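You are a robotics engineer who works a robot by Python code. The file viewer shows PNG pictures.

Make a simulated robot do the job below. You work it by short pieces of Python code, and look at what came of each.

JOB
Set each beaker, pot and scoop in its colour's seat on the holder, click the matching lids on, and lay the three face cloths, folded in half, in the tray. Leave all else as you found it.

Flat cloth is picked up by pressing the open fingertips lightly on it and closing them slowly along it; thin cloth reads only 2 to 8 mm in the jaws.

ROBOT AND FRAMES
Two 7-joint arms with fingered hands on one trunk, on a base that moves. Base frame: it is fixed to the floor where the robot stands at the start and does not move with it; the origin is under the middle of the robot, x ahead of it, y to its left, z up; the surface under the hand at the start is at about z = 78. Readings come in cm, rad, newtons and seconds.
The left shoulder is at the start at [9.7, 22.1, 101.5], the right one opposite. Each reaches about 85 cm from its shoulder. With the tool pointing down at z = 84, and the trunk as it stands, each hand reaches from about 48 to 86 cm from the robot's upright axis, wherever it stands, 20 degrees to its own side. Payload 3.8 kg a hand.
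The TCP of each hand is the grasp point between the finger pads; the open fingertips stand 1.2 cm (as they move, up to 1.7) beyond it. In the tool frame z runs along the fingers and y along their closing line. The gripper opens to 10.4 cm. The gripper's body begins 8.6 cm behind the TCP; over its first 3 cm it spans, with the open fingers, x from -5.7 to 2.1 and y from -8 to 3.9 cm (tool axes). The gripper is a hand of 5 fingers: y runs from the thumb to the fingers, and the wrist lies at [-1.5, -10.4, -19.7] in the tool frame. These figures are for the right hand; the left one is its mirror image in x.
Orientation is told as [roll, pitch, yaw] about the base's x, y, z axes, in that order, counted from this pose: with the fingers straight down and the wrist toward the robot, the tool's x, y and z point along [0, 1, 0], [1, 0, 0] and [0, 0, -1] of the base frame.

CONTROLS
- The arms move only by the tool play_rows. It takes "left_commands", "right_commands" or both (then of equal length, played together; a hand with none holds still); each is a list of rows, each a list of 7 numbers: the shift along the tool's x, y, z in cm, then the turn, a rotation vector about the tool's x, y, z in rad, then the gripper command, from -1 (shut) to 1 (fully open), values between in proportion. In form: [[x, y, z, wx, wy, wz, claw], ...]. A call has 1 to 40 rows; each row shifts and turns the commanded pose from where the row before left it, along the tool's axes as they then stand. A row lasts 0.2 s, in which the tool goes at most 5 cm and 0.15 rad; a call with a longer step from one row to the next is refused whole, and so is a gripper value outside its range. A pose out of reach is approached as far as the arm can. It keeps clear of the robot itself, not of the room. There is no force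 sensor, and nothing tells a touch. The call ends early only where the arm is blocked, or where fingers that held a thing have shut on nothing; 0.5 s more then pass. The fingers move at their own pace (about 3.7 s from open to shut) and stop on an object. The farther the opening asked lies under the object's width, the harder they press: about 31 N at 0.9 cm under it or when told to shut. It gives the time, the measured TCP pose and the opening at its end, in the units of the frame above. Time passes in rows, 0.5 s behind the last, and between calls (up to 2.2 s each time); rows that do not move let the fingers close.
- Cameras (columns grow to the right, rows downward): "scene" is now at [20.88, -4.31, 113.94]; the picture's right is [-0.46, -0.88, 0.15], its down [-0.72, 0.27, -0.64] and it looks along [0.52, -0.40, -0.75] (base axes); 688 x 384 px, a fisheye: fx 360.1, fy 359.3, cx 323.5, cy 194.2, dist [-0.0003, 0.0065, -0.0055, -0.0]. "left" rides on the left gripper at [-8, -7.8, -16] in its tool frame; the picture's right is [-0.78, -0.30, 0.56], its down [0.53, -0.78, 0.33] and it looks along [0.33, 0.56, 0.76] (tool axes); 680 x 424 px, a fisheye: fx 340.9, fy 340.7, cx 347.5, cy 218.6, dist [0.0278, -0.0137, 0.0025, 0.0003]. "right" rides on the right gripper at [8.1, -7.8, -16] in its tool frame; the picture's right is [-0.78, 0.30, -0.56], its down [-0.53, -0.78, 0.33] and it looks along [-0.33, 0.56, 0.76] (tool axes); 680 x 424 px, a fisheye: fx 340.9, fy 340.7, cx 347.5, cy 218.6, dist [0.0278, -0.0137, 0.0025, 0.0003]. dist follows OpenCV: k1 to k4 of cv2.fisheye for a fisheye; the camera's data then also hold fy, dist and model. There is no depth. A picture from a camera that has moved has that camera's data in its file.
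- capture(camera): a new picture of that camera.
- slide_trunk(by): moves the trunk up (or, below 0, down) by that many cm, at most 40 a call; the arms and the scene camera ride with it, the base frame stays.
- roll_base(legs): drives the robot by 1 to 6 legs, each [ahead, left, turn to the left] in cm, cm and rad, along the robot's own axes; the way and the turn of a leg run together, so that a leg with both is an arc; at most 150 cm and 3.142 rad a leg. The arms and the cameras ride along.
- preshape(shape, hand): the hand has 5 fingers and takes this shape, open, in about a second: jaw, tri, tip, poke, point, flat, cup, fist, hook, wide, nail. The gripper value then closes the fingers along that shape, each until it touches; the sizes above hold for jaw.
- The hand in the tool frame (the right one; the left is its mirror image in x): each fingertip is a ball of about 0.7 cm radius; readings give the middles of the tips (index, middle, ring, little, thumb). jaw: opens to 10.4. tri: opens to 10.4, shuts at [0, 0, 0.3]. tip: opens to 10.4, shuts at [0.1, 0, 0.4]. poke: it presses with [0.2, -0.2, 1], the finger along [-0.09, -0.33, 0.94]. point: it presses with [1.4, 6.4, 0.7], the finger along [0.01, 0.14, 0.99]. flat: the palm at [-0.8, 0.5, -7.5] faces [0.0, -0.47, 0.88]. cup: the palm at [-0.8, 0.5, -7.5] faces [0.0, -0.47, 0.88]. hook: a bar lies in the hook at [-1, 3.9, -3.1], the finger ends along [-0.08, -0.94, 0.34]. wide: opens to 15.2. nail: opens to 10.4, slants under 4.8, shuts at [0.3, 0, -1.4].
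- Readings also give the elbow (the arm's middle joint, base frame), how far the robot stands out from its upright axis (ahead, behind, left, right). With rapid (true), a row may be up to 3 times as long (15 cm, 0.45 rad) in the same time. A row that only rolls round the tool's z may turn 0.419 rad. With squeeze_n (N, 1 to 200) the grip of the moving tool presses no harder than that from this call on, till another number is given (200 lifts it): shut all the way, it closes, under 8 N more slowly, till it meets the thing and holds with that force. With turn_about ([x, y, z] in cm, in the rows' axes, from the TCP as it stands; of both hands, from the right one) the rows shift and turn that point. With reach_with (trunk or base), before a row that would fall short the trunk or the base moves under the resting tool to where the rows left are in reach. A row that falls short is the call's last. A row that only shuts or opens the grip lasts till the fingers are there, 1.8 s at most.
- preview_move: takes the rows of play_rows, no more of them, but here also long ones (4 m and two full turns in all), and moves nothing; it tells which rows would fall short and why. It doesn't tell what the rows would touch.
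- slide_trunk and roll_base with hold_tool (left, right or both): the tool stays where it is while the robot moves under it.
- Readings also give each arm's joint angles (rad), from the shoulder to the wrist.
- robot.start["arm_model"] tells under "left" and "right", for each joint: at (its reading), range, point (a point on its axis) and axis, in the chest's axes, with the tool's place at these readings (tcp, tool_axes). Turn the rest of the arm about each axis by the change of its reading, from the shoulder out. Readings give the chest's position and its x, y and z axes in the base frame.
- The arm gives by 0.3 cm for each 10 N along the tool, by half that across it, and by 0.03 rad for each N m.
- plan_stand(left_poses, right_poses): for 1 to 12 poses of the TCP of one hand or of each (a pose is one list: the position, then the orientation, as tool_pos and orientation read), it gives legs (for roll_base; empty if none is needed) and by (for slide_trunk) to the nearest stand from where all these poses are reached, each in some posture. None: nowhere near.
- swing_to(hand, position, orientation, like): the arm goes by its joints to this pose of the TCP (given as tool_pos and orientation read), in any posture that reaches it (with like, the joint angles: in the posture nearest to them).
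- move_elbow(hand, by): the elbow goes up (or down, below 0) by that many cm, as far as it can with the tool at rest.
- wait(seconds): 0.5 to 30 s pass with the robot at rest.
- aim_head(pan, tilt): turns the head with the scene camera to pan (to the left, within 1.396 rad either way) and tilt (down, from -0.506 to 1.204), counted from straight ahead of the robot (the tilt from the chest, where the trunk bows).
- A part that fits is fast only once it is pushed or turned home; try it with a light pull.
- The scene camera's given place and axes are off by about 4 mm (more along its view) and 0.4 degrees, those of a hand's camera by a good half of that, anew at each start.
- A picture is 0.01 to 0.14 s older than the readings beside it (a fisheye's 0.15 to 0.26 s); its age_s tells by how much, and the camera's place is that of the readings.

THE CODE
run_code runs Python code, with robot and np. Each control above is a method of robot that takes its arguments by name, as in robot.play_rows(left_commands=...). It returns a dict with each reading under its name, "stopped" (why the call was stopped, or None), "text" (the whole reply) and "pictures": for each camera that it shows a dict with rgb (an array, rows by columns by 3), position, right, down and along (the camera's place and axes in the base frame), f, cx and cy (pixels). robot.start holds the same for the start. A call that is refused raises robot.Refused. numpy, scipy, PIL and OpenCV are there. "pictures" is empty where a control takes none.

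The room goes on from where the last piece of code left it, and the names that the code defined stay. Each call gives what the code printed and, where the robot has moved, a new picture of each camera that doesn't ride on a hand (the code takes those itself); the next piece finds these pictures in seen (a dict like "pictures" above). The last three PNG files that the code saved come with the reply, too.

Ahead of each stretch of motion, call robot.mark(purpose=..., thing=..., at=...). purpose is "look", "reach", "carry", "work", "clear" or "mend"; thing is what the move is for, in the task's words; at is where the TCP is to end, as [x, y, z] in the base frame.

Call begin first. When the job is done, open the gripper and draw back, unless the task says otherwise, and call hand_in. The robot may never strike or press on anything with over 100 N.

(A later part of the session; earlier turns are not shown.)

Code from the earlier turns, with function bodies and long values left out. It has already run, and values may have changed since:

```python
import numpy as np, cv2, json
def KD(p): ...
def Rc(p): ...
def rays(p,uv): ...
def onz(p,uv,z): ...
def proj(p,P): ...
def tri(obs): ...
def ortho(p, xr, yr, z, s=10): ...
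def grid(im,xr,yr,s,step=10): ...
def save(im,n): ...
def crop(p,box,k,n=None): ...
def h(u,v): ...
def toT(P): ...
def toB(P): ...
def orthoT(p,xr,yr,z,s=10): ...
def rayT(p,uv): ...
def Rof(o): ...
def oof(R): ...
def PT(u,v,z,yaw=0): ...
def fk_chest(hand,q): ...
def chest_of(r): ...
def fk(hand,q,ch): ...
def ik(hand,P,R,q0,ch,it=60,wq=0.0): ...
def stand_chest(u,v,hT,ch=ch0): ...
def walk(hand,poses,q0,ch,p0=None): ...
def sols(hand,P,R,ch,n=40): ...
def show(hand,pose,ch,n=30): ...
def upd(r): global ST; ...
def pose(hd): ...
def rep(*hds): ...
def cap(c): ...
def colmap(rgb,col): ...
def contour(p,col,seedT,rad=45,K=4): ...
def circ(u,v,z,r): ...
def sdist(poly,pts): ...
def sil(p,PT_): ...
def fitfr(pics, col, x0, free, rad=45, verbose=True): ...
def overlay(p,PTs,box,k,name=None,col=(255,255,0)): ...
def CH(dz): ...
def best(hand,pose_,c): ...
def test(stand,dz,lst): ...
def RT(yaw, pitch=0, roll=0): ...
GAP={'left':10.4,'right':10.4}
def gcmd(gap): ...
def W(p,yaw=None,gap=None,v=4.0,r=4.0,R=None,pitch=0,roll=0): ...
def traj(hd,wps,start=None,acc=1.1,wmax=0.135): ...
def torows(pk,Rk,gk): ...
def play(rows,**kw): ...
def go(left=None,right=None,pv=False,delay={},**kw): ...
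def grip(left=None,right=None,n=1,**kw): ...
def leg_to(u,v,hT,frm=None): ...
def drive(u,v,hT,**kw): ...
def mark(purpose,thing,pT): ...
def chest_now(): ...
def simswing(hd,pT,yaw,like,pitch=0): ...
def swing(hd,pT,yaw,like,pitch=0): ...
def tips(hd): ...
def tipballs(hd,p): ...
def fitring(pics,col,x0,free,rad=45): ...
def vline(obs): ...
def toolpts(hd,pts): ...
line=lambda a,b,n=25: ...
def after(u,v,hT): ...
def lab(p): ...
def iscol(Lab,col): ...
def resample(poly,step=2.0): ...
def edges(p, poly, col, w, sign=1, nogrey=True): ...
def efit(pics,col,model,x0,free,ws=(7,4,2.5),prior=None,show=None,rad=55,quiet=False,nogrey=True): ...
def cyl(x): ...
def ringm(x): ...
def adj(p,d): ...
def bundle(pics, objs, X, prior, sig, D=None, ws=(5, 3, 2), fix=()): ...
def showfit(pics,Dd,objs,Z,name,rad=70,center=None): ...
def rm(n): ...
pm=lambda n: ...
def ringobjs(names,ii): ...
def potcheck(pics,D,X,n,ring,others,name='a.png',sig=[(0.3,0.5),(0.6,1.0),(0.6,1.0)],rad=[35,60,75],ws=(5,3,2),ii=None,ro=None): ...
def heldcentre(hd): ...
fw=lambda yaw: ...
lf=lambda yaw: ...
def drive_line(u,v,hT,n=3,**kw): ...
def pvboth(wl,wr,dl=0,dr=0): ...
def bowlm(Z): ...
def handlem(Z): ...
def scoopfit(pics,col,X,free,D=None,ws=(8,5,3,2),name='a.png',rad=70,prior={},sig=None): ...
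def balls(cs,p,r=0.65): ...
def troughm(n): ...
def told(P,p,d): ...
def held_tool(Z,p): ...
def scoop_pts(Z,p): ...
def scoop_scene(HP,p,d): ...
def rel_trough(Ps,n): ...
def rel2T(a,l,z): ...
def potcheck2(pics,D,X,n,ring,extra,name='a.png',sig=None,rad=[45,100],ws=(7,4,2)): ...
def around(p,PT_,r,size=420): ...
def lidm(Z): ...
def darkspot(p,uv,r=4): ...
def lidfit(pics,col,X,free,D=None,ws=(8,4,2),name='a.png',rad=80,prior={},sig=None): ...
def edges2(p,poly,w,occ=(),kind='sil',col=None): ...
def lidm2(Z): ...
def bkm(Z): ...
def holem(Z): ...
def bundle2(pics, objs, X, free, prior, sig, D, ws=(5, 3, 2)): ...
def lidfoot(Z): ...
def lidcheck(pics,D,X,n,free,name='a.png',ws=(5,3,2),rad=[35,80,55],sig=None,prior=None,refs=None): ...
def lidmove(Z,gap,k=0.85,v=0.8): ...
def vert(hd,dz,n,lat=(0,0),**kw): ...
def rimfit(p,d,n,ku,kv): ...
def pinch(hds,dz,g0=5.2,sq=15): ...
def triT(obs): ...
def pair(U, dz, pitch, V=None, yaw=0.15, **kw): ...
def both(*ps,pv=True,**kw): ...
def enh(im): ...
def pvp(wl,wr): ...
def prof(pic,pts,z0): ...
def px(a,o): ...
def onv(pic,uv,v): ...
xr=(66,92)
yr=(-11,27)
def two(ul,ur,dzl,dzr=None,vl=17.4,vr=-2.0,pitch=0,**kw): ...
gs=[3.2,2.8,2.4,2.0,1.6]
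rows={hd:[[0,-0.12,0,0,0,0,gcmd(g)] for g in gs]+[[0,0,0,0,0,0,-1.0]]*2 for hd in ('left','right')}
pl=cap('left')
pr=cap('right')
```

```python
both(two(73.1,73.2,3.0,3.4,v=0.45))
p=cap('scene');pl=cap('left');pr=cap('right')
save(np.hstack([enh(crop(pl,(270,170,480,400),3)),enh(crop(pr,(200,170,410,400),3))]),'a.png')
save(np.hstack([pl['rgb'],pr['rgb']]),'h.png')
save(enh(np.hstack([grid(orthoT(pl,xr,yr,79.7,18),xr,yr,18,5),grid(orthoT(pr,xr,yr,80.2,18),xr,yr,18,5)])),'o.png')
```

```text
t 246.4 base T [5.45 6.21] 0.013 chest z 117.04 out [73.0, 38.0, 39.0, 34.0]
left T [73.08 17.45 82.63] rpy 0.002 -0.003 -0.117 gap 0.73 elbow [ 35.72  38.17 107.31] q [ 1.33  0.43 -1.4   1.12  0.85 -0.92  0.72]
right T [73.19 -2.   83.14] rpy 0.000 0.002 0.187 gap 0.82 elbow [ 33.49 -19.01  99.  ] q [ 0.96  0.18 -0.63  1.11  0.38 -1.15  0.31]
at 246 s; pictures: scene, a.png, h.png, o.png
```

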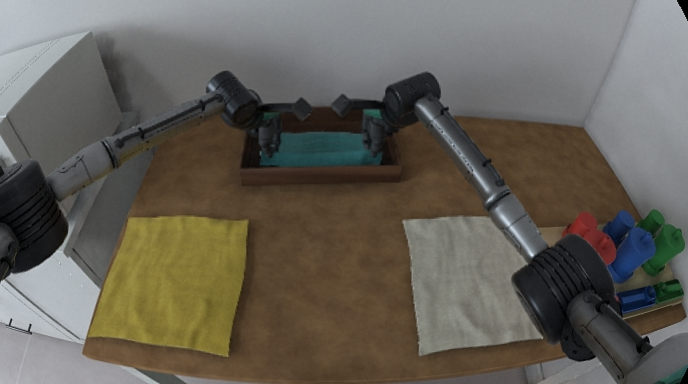

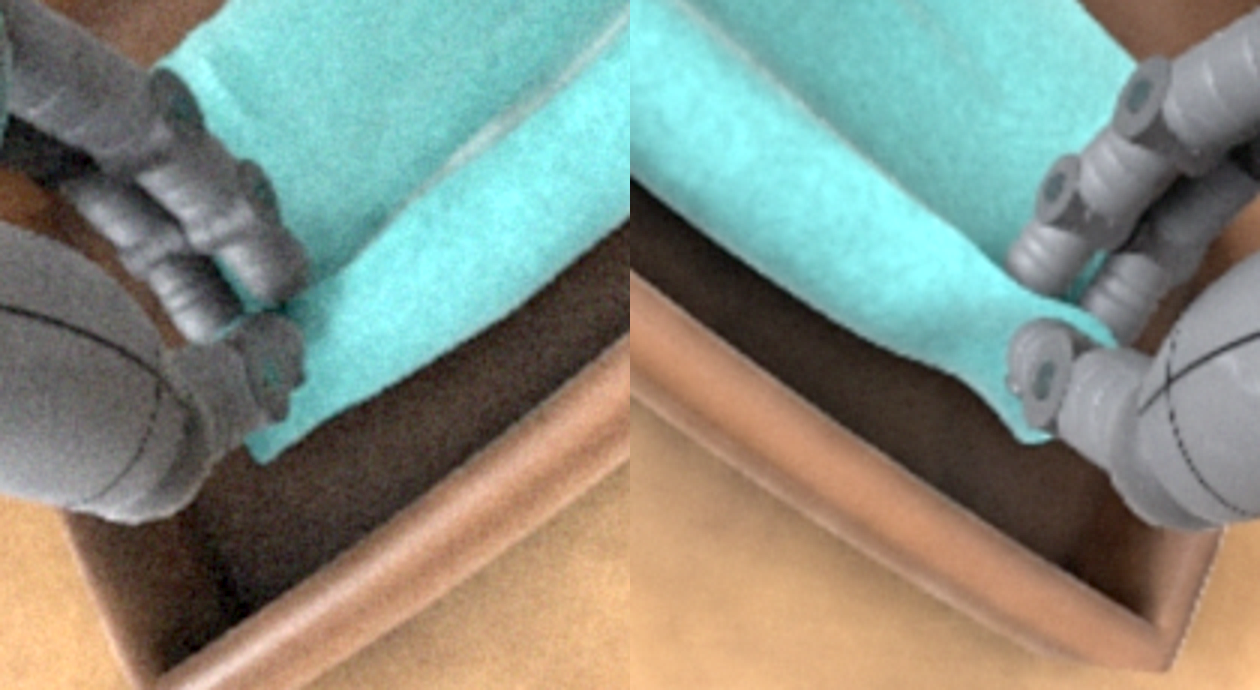

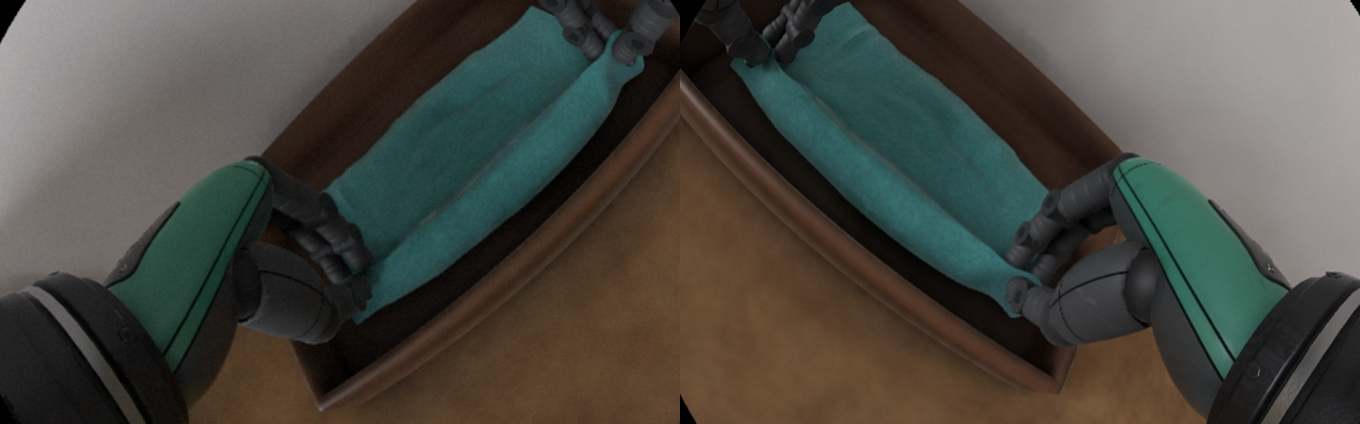

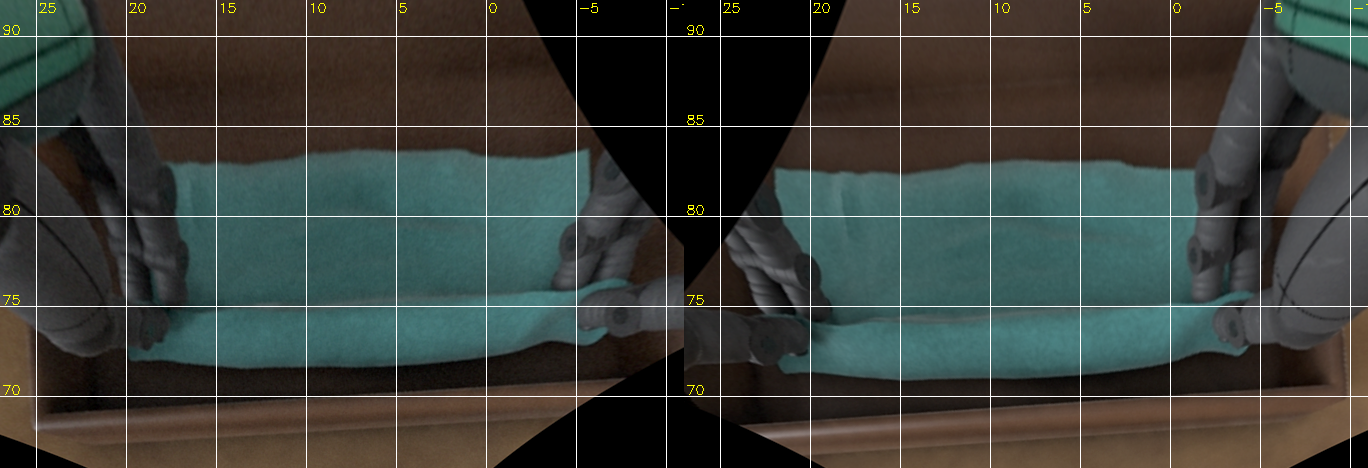

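```python
both(two(73.0,73.0,4.2,4.9,v=0.45))
p=cap('scene');pl=cap('left');pr=cap('right')
save(np.hstack([enh(crop(pl,(320,0,660,340),2)),enh(crop(pr,(30,0,370,340),2))]),'a.png')
save(enh(crop(p,(230,100,420,190),7)),'s.png')
save(enh(np.hstack([grid(orthoT(pl,xr,yr,79.7,18),xr,yr,18,5),grid(orthoT(pr,xr,yr,80.2,18),xr,yr,18,5)])),'o.png')
```

```text
t 247.8 base T [5.45 6.21] 0.013 chest z 117.04 out [73.0, 38.0, 39.0, 34.0]
left T [72.99 17.4  83.83] rpy 0.000 0.005 -0.117 gap 0.73 elbow [ 35.7   38.4  107.79] q [ 1.35  0.44 -1.39  1.14  0.87 -0.95  0.71]
right T [73.   -2.   84.76] rpy -0.002 -0.005 0.187 gap 0.82 elbow [ 33.52 -19.31  99.23] q [ 0.97  0.19 -0.62  1.16  0.38 -1.19  0.32]
at 248 s; pictures: scene, a.png, s.png, o.png
```

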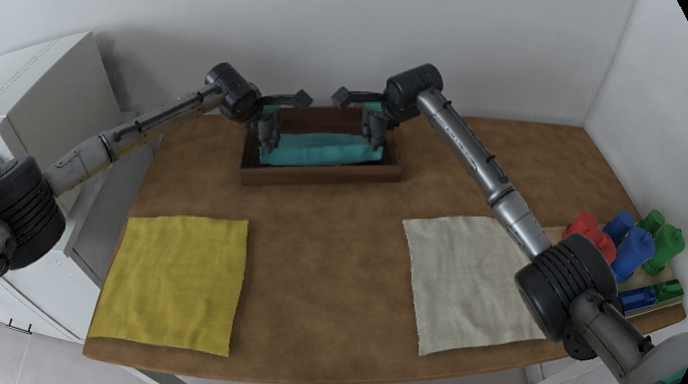

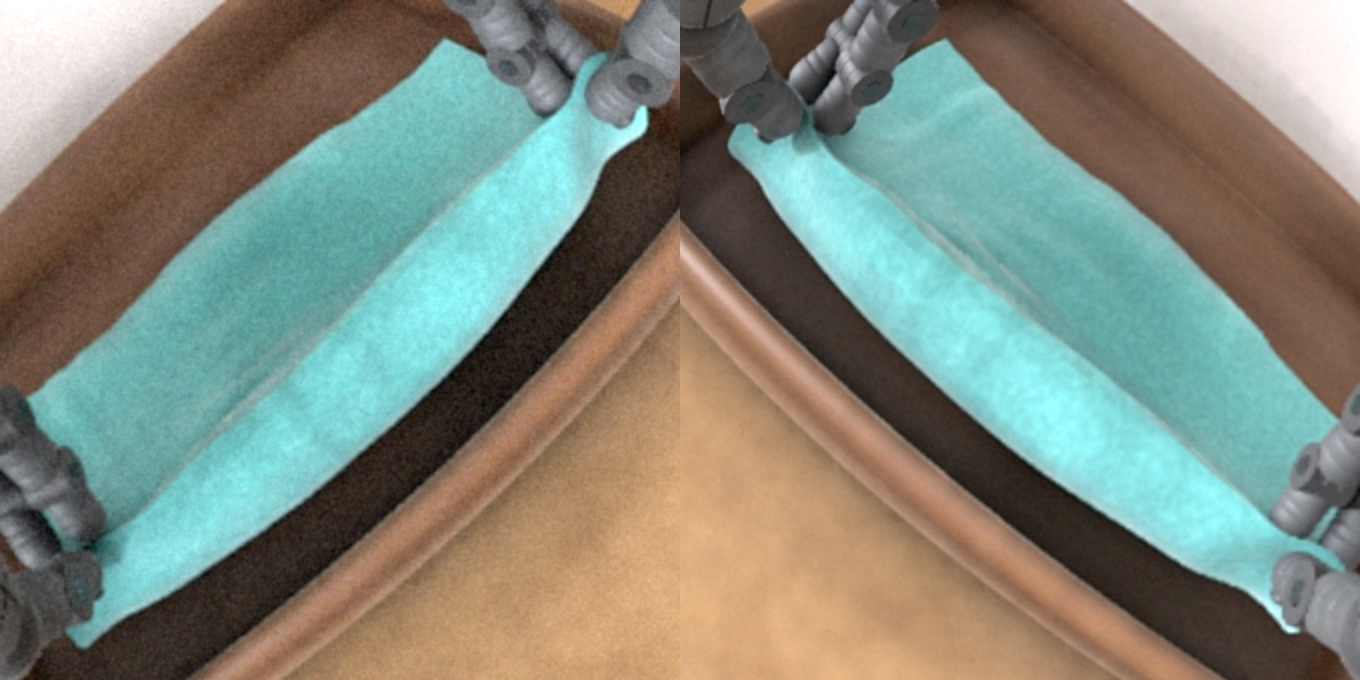

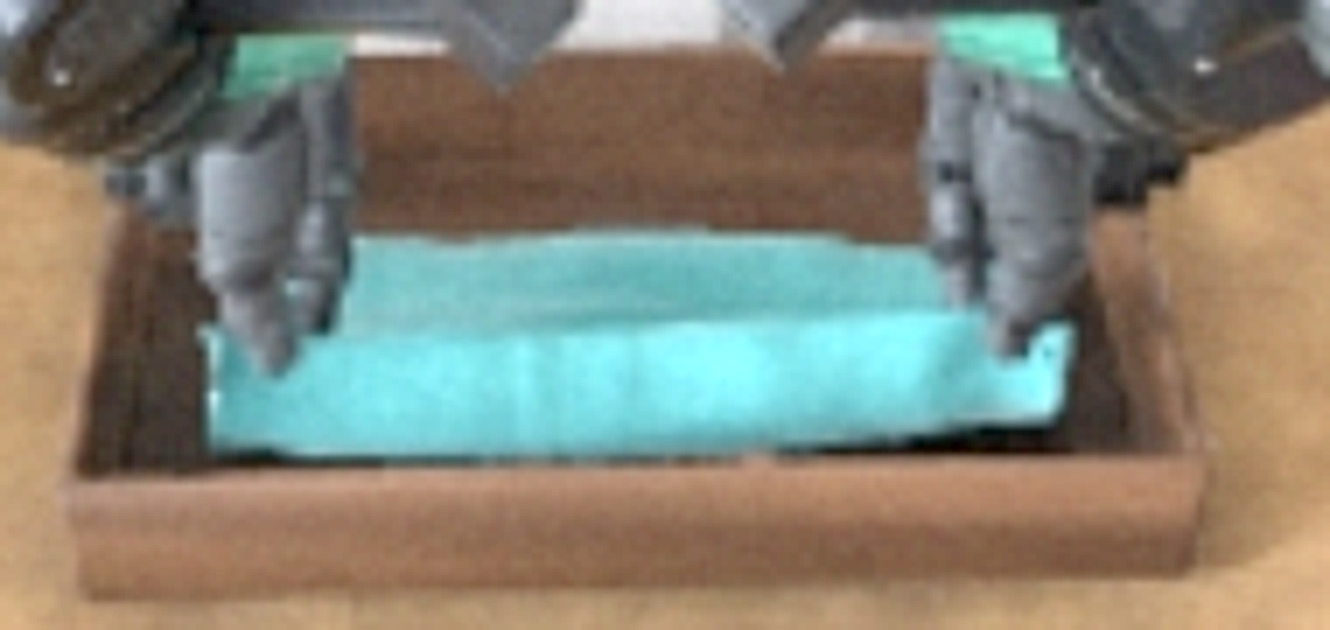

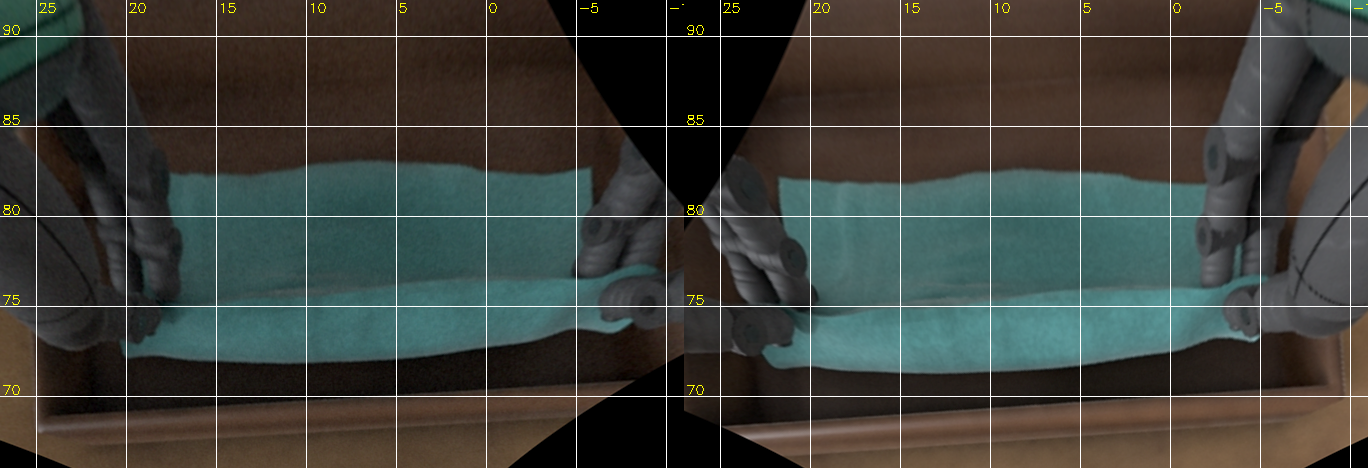

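```python
both(two(72.3,72.5,3.2,3.7,v=0.5))
mark('clear','teal face cloth',(71,7.7,87))
grip(left=2.4,right=2.4)
both(two(71.8,72.0,6.0,6.2,v=1.2,gap=2.4),two(70.3,70.6,7.8,7.8,v=1.5,gap=2.6))
p=cap('scene');pl=cap('left');pr=cap('right')
save(np.hstack([enh(crop(pl,(320,0,660,340),2)),enh(crop(pr,(30,0,370,340),2))]),'a.png')
save(enh(crop(p,(230,100,420,190),7)),'s.png')
save(enh(np.hstack([grid(orthoT(pl,xr,yr,79.7,18),xr,yr,18,5),grid(orthoT(pr,xr,yr,80.2,18),xr,yr,18,5)])),'o.png')
```

```text
t 248.7 base T [5.45 6.21] 0.013 chest z 117.12 out [72.0, 38.0, 40.0, 34.0]
left T [72.27 17.42 82.84] rpy 0.000 -0.002 -0.111 gap 0.73 elbow [ 35.5   38.84 107.71] q [ 1.34  0.46 -1.43  1.18  0.85 -0.93  0.77]
right T [72.47 -1.95 83.49] rpy 0.000 0.004 0.187 gap 0.82 elbow [ 33.12 -19.39  98.69] q [ 0.94  0.19 -0.62  1.16  0.38 -1.18  0.33]
t 251.4 base T [5.45 6.21] 0.013 chest z 117.05 out [71.0, 38.0, 42.0, 36.0]
left T [70.36 17.43 87.45] rpy 0.002 -0.002 -0.111 gap 2.57 elbow [ 34.9   41.25 109.2 ] q [ 1.39  0.54 -1.39  1.36  0.86 -1.05  0.81]
right T [70.59 -2.05 87.59] rpy -0.002 0.000 0.186 gap 2.44 elbow [ 32.88 -20.95  98.69] q [ 0.94  0.24 -0.62  1.34  0.4  -1.31  0.37]
at 251 s; pictures: scene, a.png, s.png, o.png
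```

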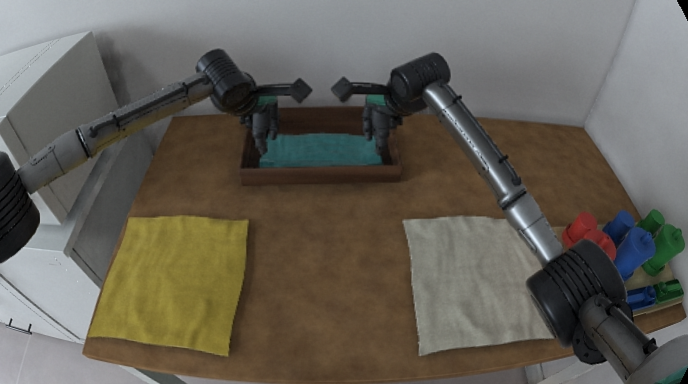

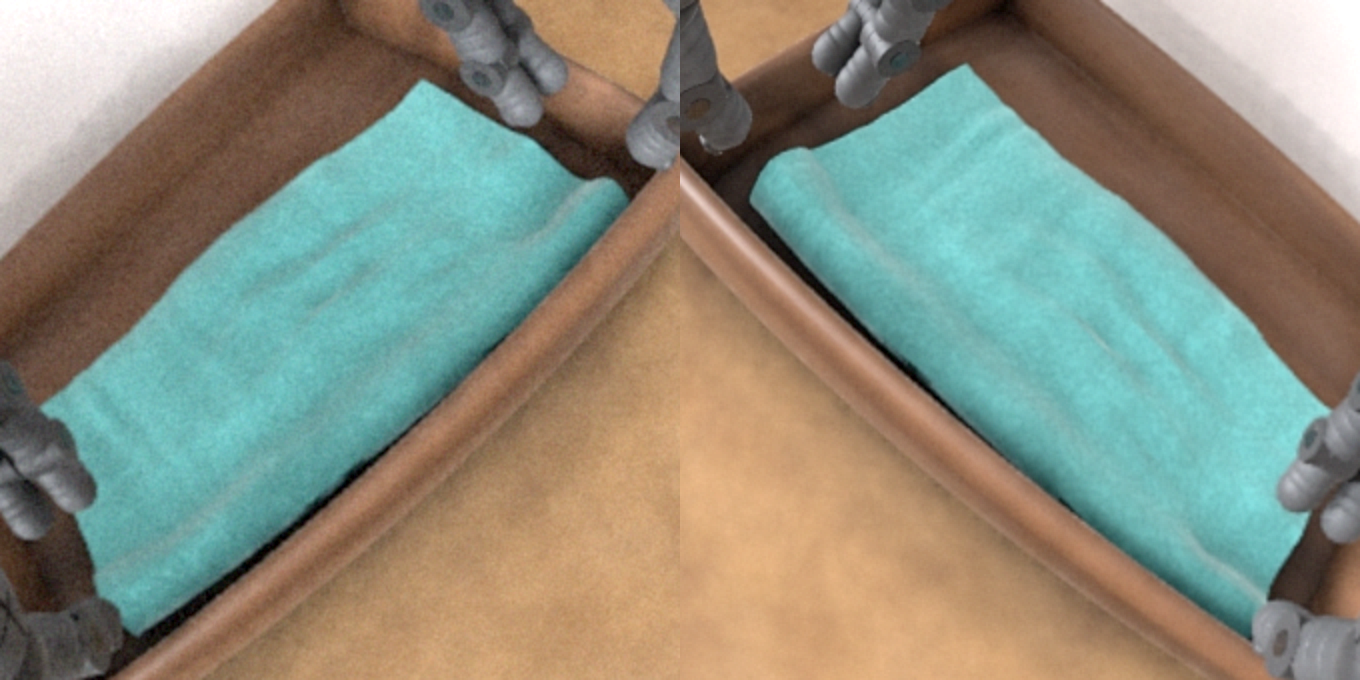

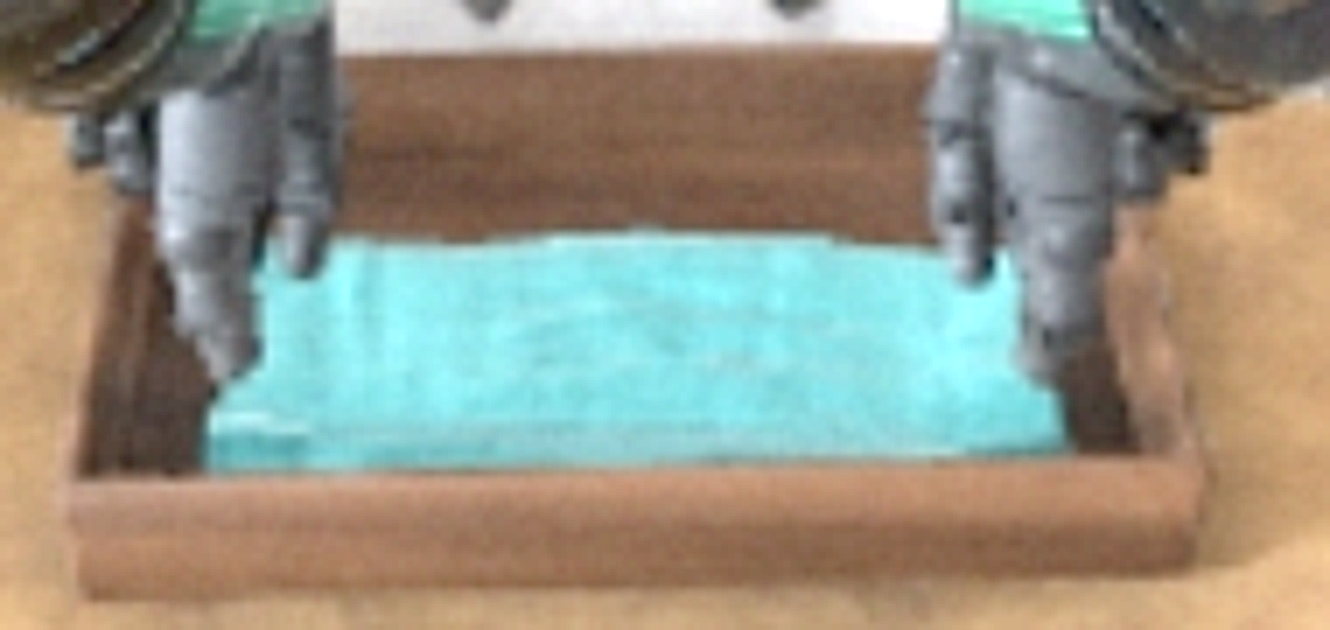

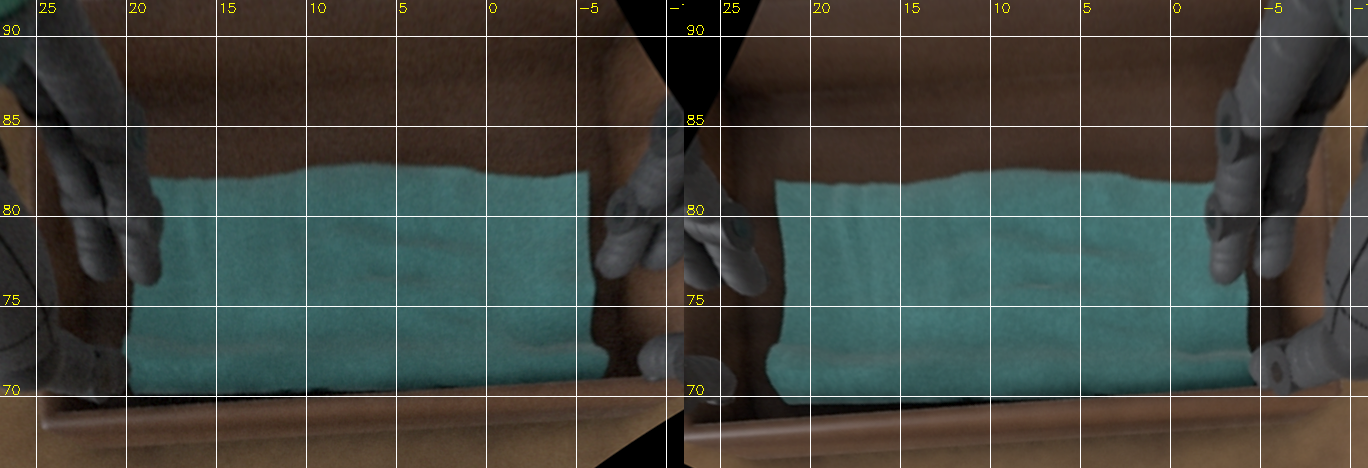

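```python
mark('reach','white face cloth',(48.0,-10.4,79.8))
ok=both((W((48.0,-10.4,83.0),-0.15,5.2,pitch=0.0,v=3.5),W((53,-29,93),0.15,5.2,pitch=0.15,v=3.5)))
p=cap('scene');pl=cap('left');pr=cap('right')
im=crop(pr,(175,15,255,85),15).astype(float);save(np.clip((im/150)**0.6*255,0,255).astype(np.uint8),'a.png')
xr=(29,64);yr=(-40,0)
save(np.hstack([grid(orthoT(pl,xr,yr,78.7,16),xr,yr,16,5),grid(orthoT(pr,xr,yr,79.2,16),xr,yr,16,5)]),'o.png')
```

```text
t 254.4 base T [5.45 6.21] 0.013 chest z 117.02 out [53.0, 38.0, 34.0, 54.0]
left T [ 47.86 -10.42  83.1 ] rpy -0.002 0.006 -0.152 gap 5.05 elbow [ 36.09  25.6  104.1 ] q [ 1.25 -0.   -1.58  1.6   0.49 -1.5   1.47]
right T [ 52.84 -28.94  92.94] rpy 0.003 -0.149 0.150 gap 5.12 elbow [  9.87 -39.84  99.59] q [-0.08  0.93  0.33  2.16  0.93 -1.18  0.18]
at 254 s; pictures: scene, a.png, o.png
```

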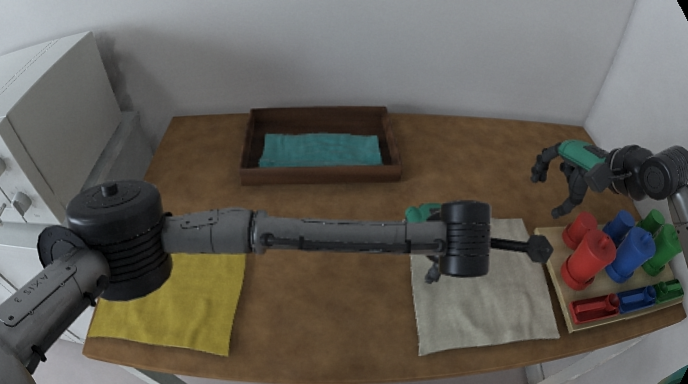

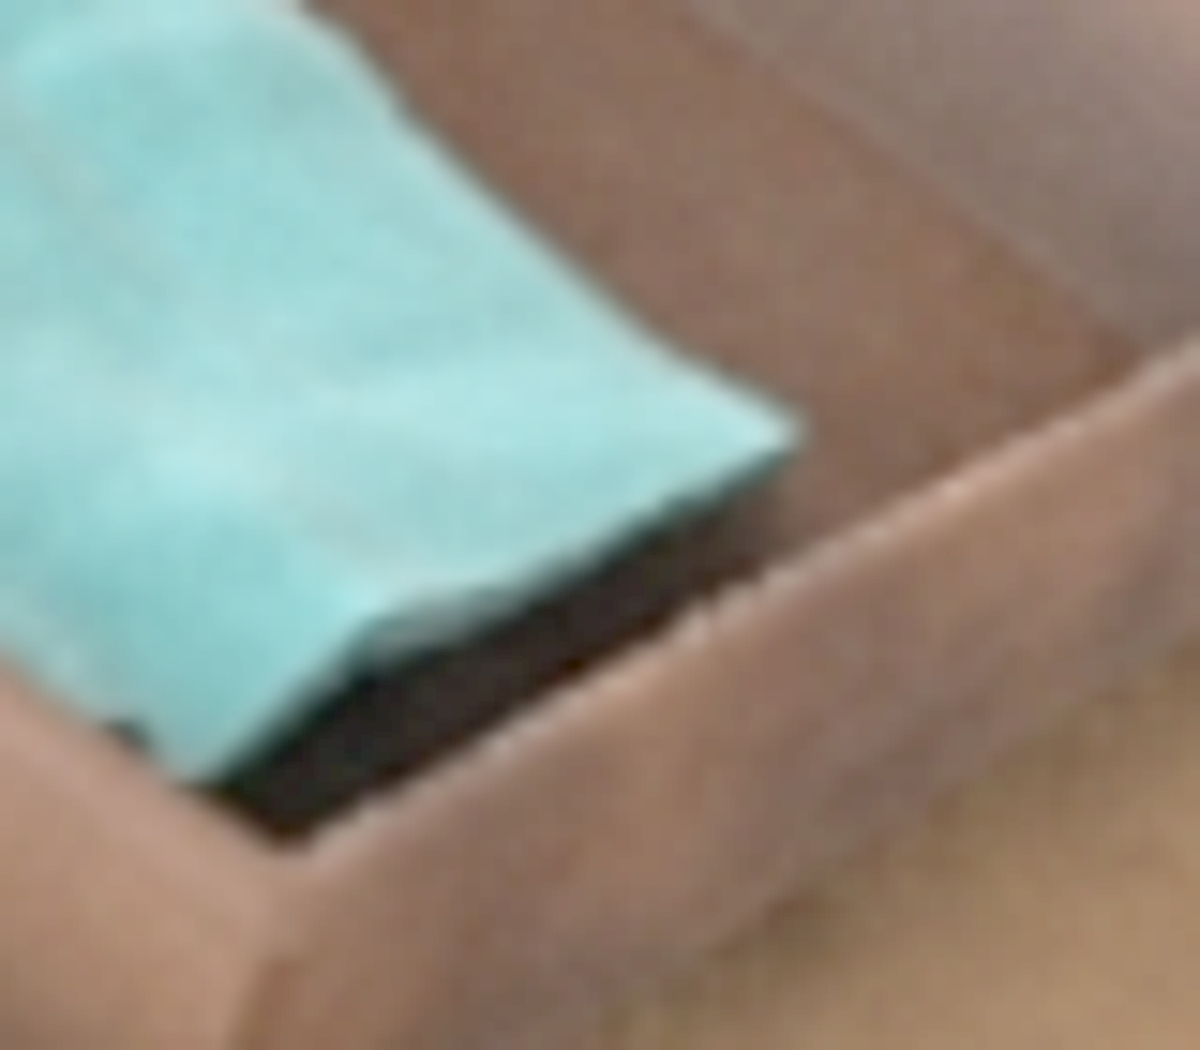

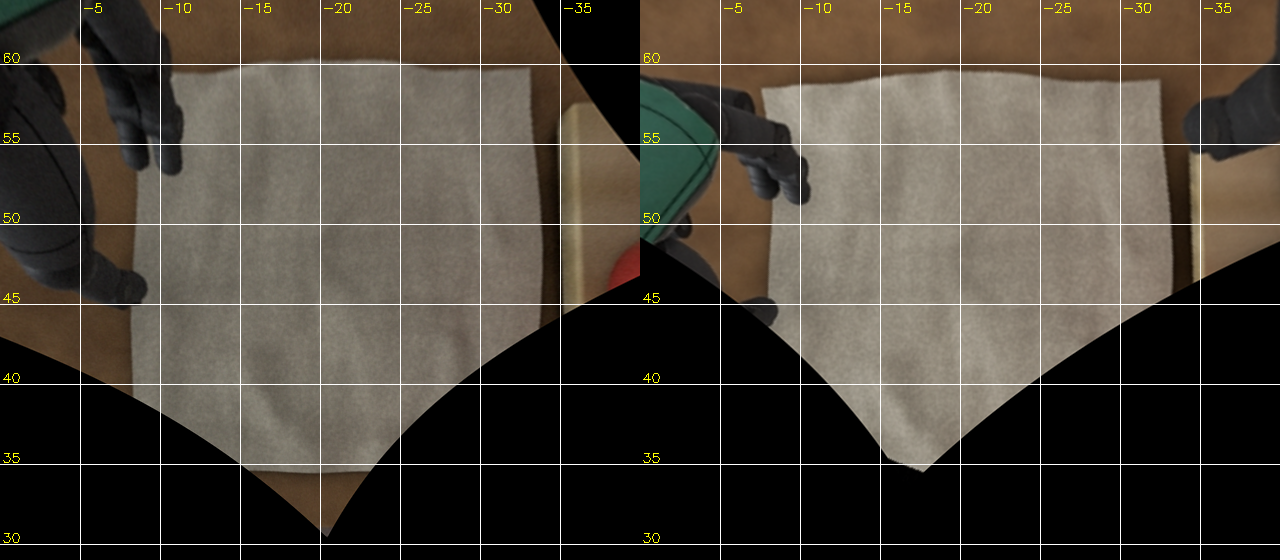

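```python
acc=[cap('left')['rgb'].astype(float) for i in range(4)];q=dict(pl);q['rgb']=np.mean(acc,0).astype(np.uint8)
im=crop(q,(210,90,260,145),18).astype(float);save(np.clip((im/120)**0.55*255,0,255).astype(np.uint8),'b.png')
acc=[cap('right')['rgb'].astype(float) for i in range(4)];q2=dict(pr);q2['rgb']=np.mean(acc,0).astype(np.uint8)
im=crop(q2,(190,35,240,72),26).astype(float);g=im[...,1]-im[...,0]*0.9
save(np.clip((im/150)**0.6*255,0,255).astype(np.uint8),'a.png')
```

```text
at 254 s; pictures: b.png, a.png
```

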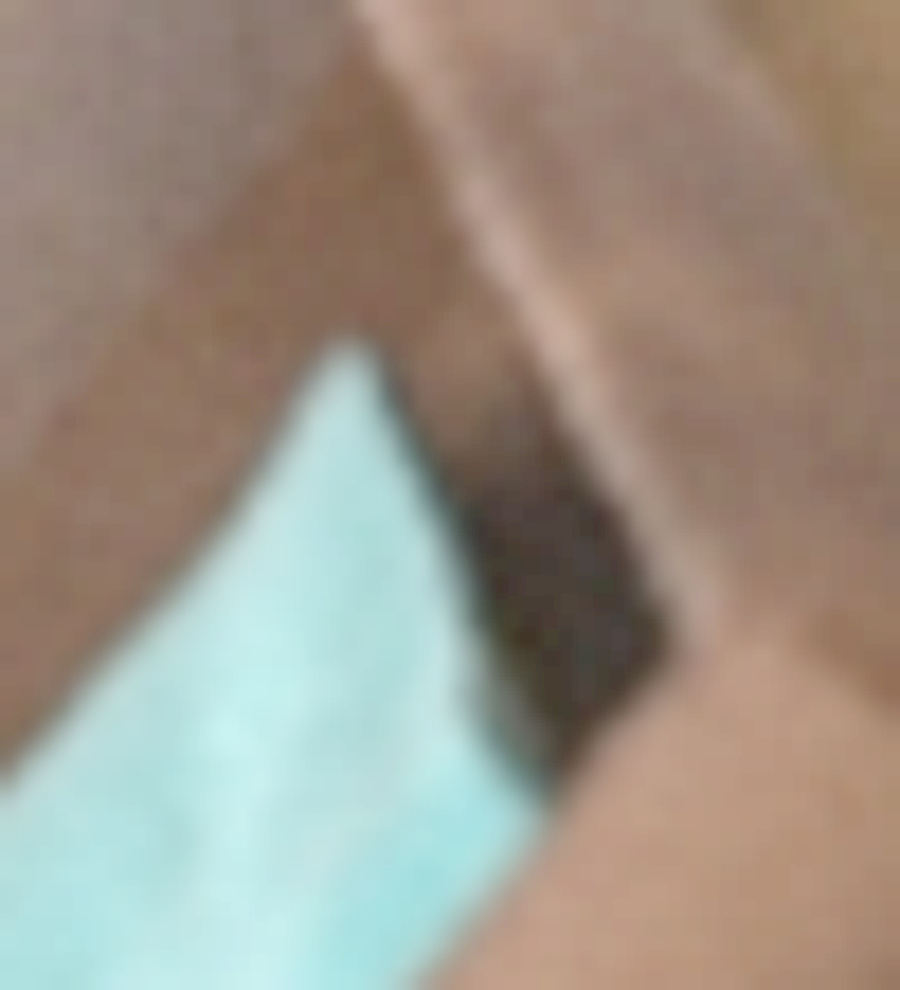

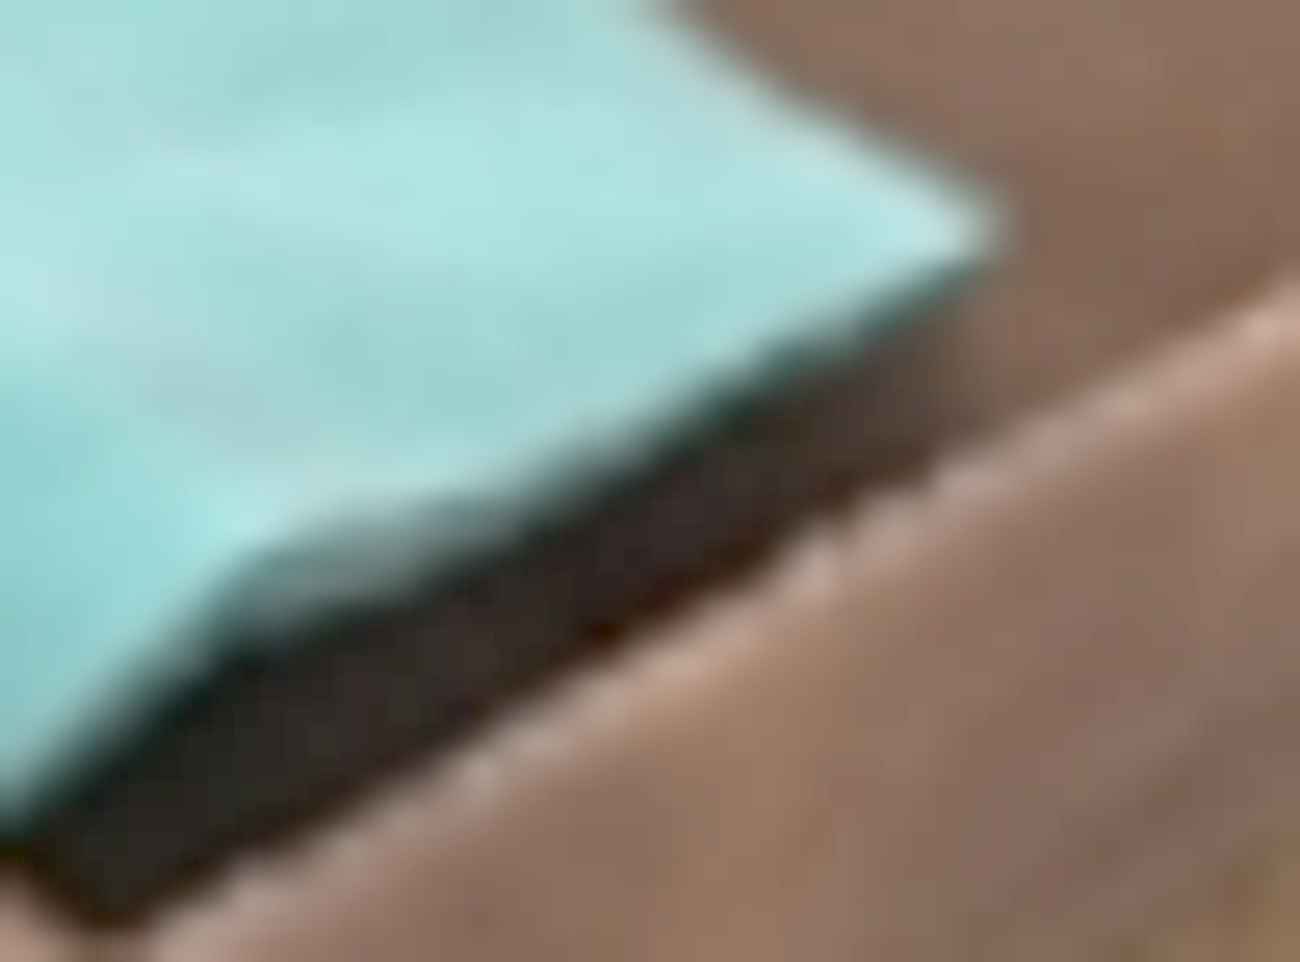

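```python
go(left=[W((48.0,-10.4,80.8),-0.15,5.2,v=1.2),W((48.0,-10.4,79.8),-0.15,5.2,v=0.4)])
rep('left')
pinch(['left'],{'left':0.17})
pl=cap('left');pr=cap('right')
save(np.hstack([pl['rgb'],pr['rgb']]),'h.png')
```

```text
t 255.9 base T [5.45 6.21] 0.013 chest z 117.02 out [53.0, 38.0, 34.0, 54.0]
left T [ 48.   -10.38  79.8 ] rpy -0.002 -0.003 -0.152 gap 5.08 elbow [ 35.41  25.4  102.7 ] q [ 1.2  -0.01 -1.63  1.55  0.43 -1.44  1.49]
t 259.0 base T [5.45 6.21] 0.013 chest z 117.02 out [53.0, 38.0, 34.0, 54.0]
left T [ 48.02 -10.38  79.71] rpy -0.002 -0.003 -0.152 gap 1.22 elbow [ 35.3   25.33 102.7 ] q [ 1.2  -0.01 -1.63  1.55  0.43 -1.44  1.49]
[[-0.79, 1.33, 0.28], [0.85, 1.25, 0.29], [2.54, -0.4, -6.54], [3.72, -0.52, -7.1], [-0.1, -0.43, -0.04]]
at 259 s; pictures: scene, h.png
```

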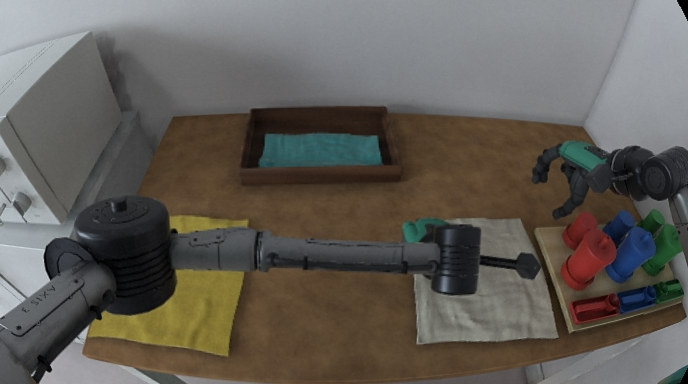

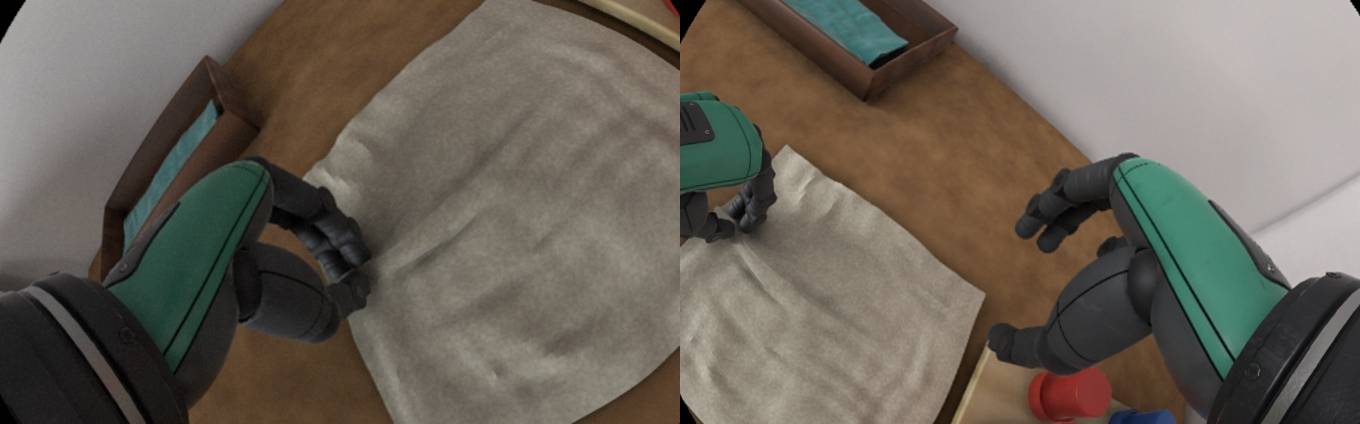

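```python
p=cap('scene');pl=cap('left');pr=cap('right');rep('left')
xr=(29,64);yr=(-36,-4)
save(np.hstack([grid(orthoT(pl,xr,yr,78.7,14),xr,yr,14,5),grid(orthoT(pr,xr,yr,79.2,14),xr,yr,14,5),grid(orthoT(p,xr,yr,78.3,14),xr,yr,14,5)]),'o.png')
save(np.hstack([enh(crop(pl,(290,190,460,360),4)),enh(crop(pr,(0,150,170,320),4))]),'a.png')
```

```text
t 259.0 base T [5.45 6.21] 0.013 chest z 117.02 out [53.0, 38.0, 34.0, 54.0]
left T [ 48.02 -10.38  79.71] rpy -0.002 -0.003 -0.152 gap 1.22 elbow [ 35.3   25.33 102.7 ] q [ 1.2  -0.01 -1.63  1.55  0.43 -1.44  1.49]
at 259 s; pictures: o.png, a.png
```

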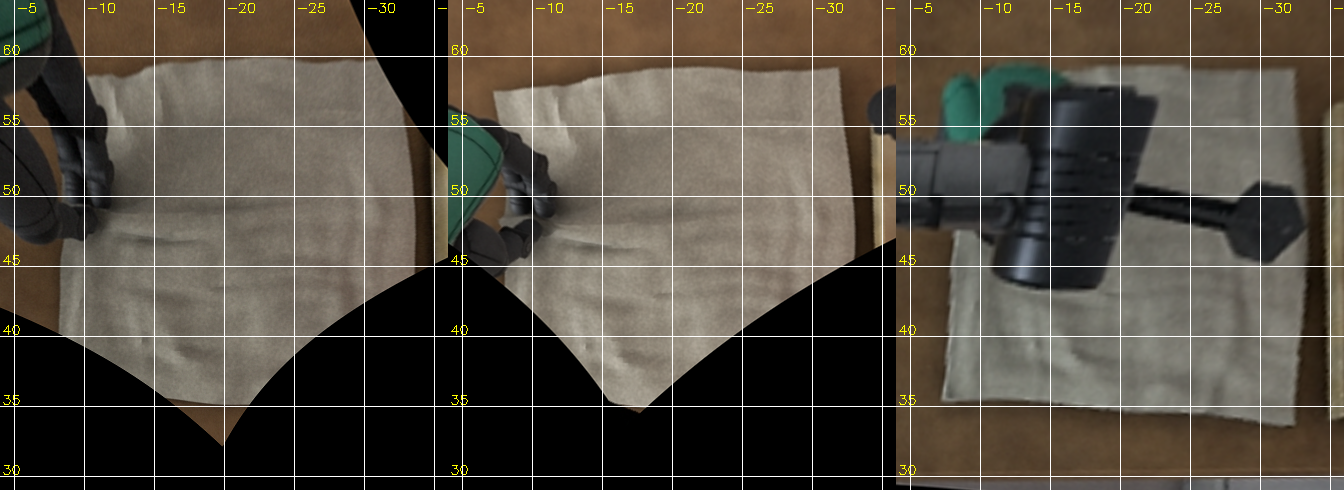

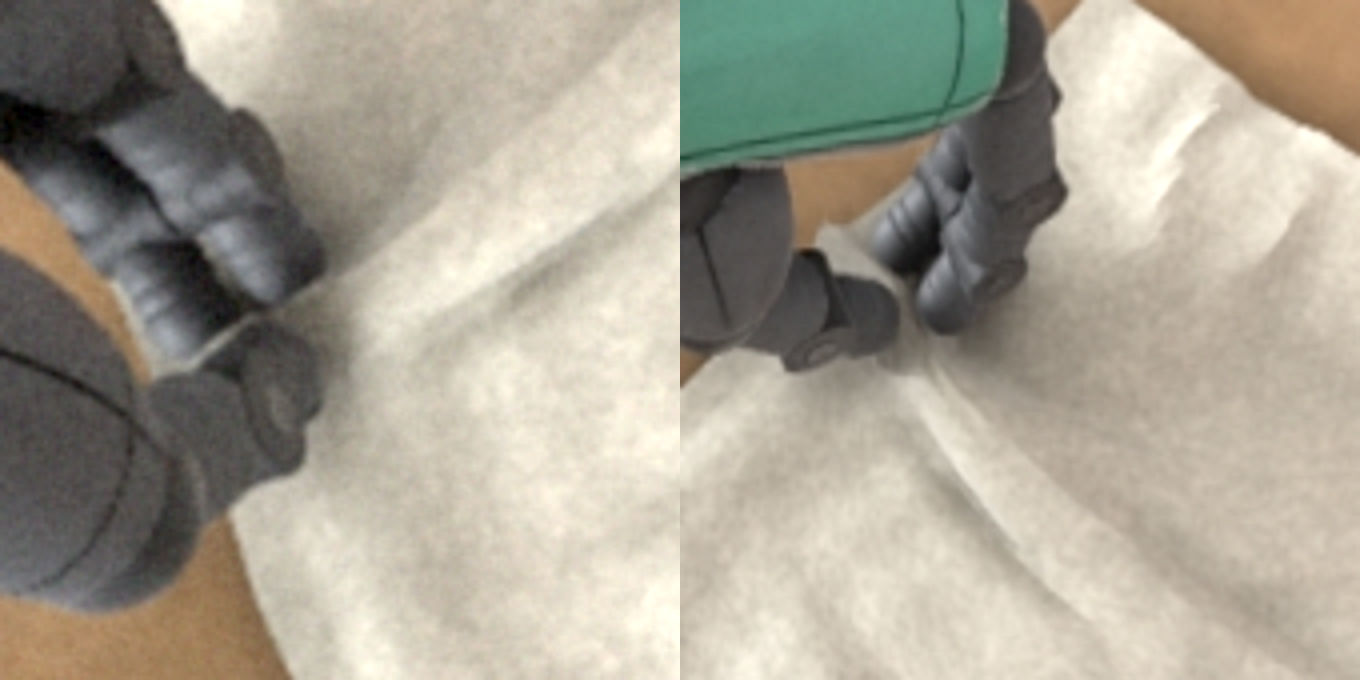

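```python
mark('work','white face cloth',(48.0,-1.4,80.5))
wl=[W((48.0,-10.2,80.3),-0.15,v=0.3),W((48.0,-1.4,80.5),-0.15,v=1.3)]
wr=[W((47.8,-21.9,83.5),0.15,5.2,pitch=0,v=1.7)]
print(GAP)
if pvboth(wl,wr,0,3): go(left=wl,right=wr,delay={'right':3})
rep()
p=cap('scene');pl=cap('left');pr=cap('right')
xr=(29,64);yr=(-28,4)
save(np.hstack([grid(orthoT(pl,xr,yr,78.7,14),xr,yr,14,5),grid(orthoT(pr,xr,yr,79.2,14),xr,yr,14,5),grid(orthoT(p,xr,yr,78.3,14),xr,yr,14,5)]),'o.png')
save(np.hstack([pl['rgb'],pr['rgb']]),'h.png')
```

```text
{'left': 0.0, 'right': 5.2}
12 ['every row is in reach']
t 261.8 base T [5.45 6.21] 0.013 chest z 117.06 out [49.0, 38.0, 34.0, 52.0]
left T [47.99 -1.38 80.48] rpy -0.002 -0.005 -0.152 gap 1.16 elbow [ 35.21  34.39 103.6 ] q [ 1.23  0.3  -1.64  1.85  0.44 -1.43  1.49]
right T [ 47.87 -21.87  83.46] rpy 0.000 -0.004 0.145 gap 5.12 elbow [  8.03 -37.85  97.2 ] q [-0.15  0.84  0.07  2.26  0.64 -1.2   0.35]
at 262 s; pictures: scene, o.png, h.png
```

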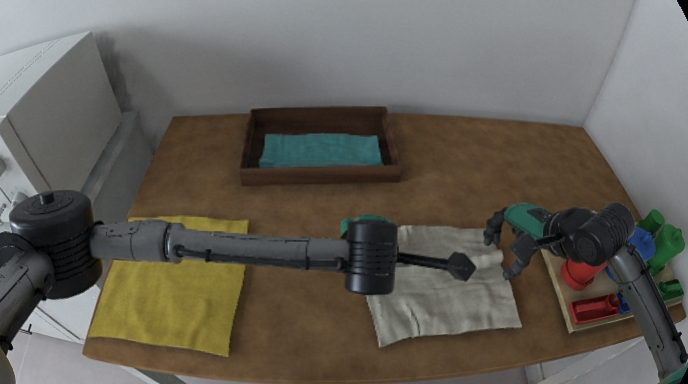

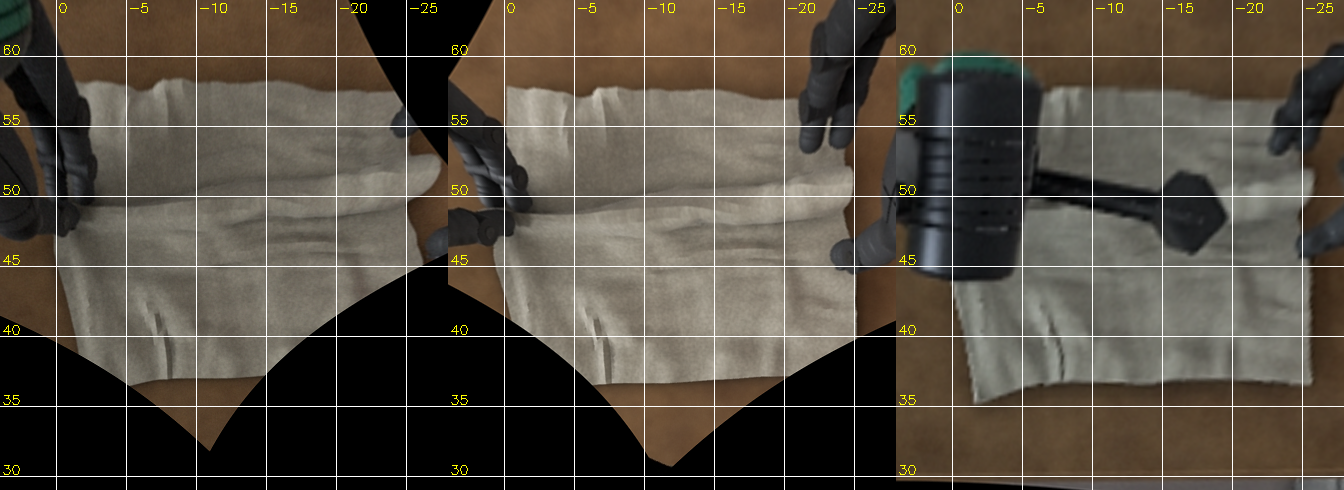

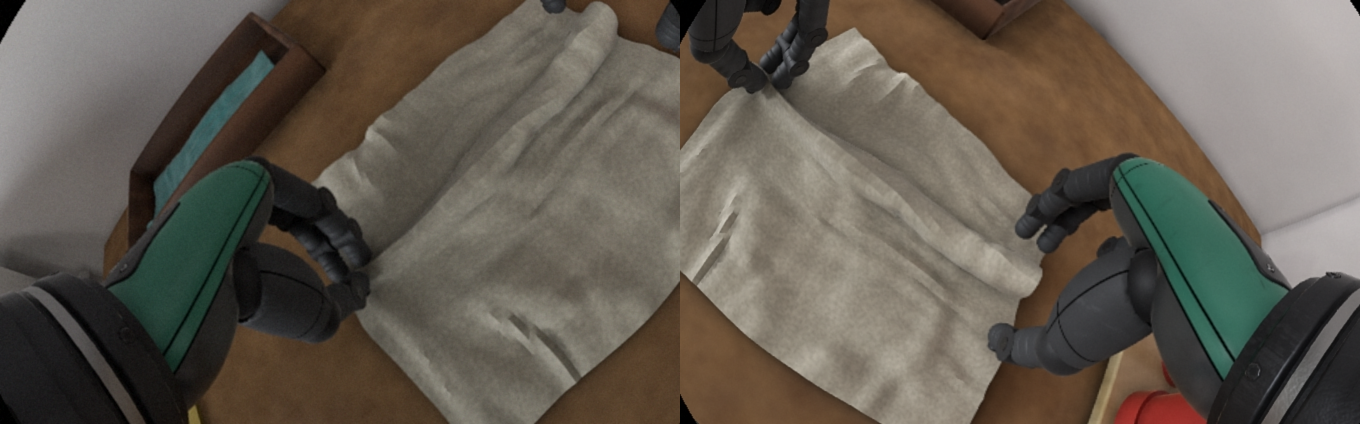

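```python
save(enh(crop(pl,(510,0,680,110),8)),'a.png');save(enh(crop(pr,(260,170,410,390),5)),'b.png');save(enh(crop(p,(440,205,540,335),8)),'c.png');print(tips('right'),toT(np.array(pr['position'])),toT(np.array(pl['position'])))
```

```text
[[ 51.06 -20.52  83.08]
 [ 51.26 -22.28  83.09]
 [ 47.52 -24.42  89.04]
 [ 47.56 -25.54  89.62]
 [ 44.44 -22.34  83.14]] [ 38.91 -15.05  99.36] [39.03 -8.18 96.34]
at 262 s; pictures: a.png, b.png, c.png
```

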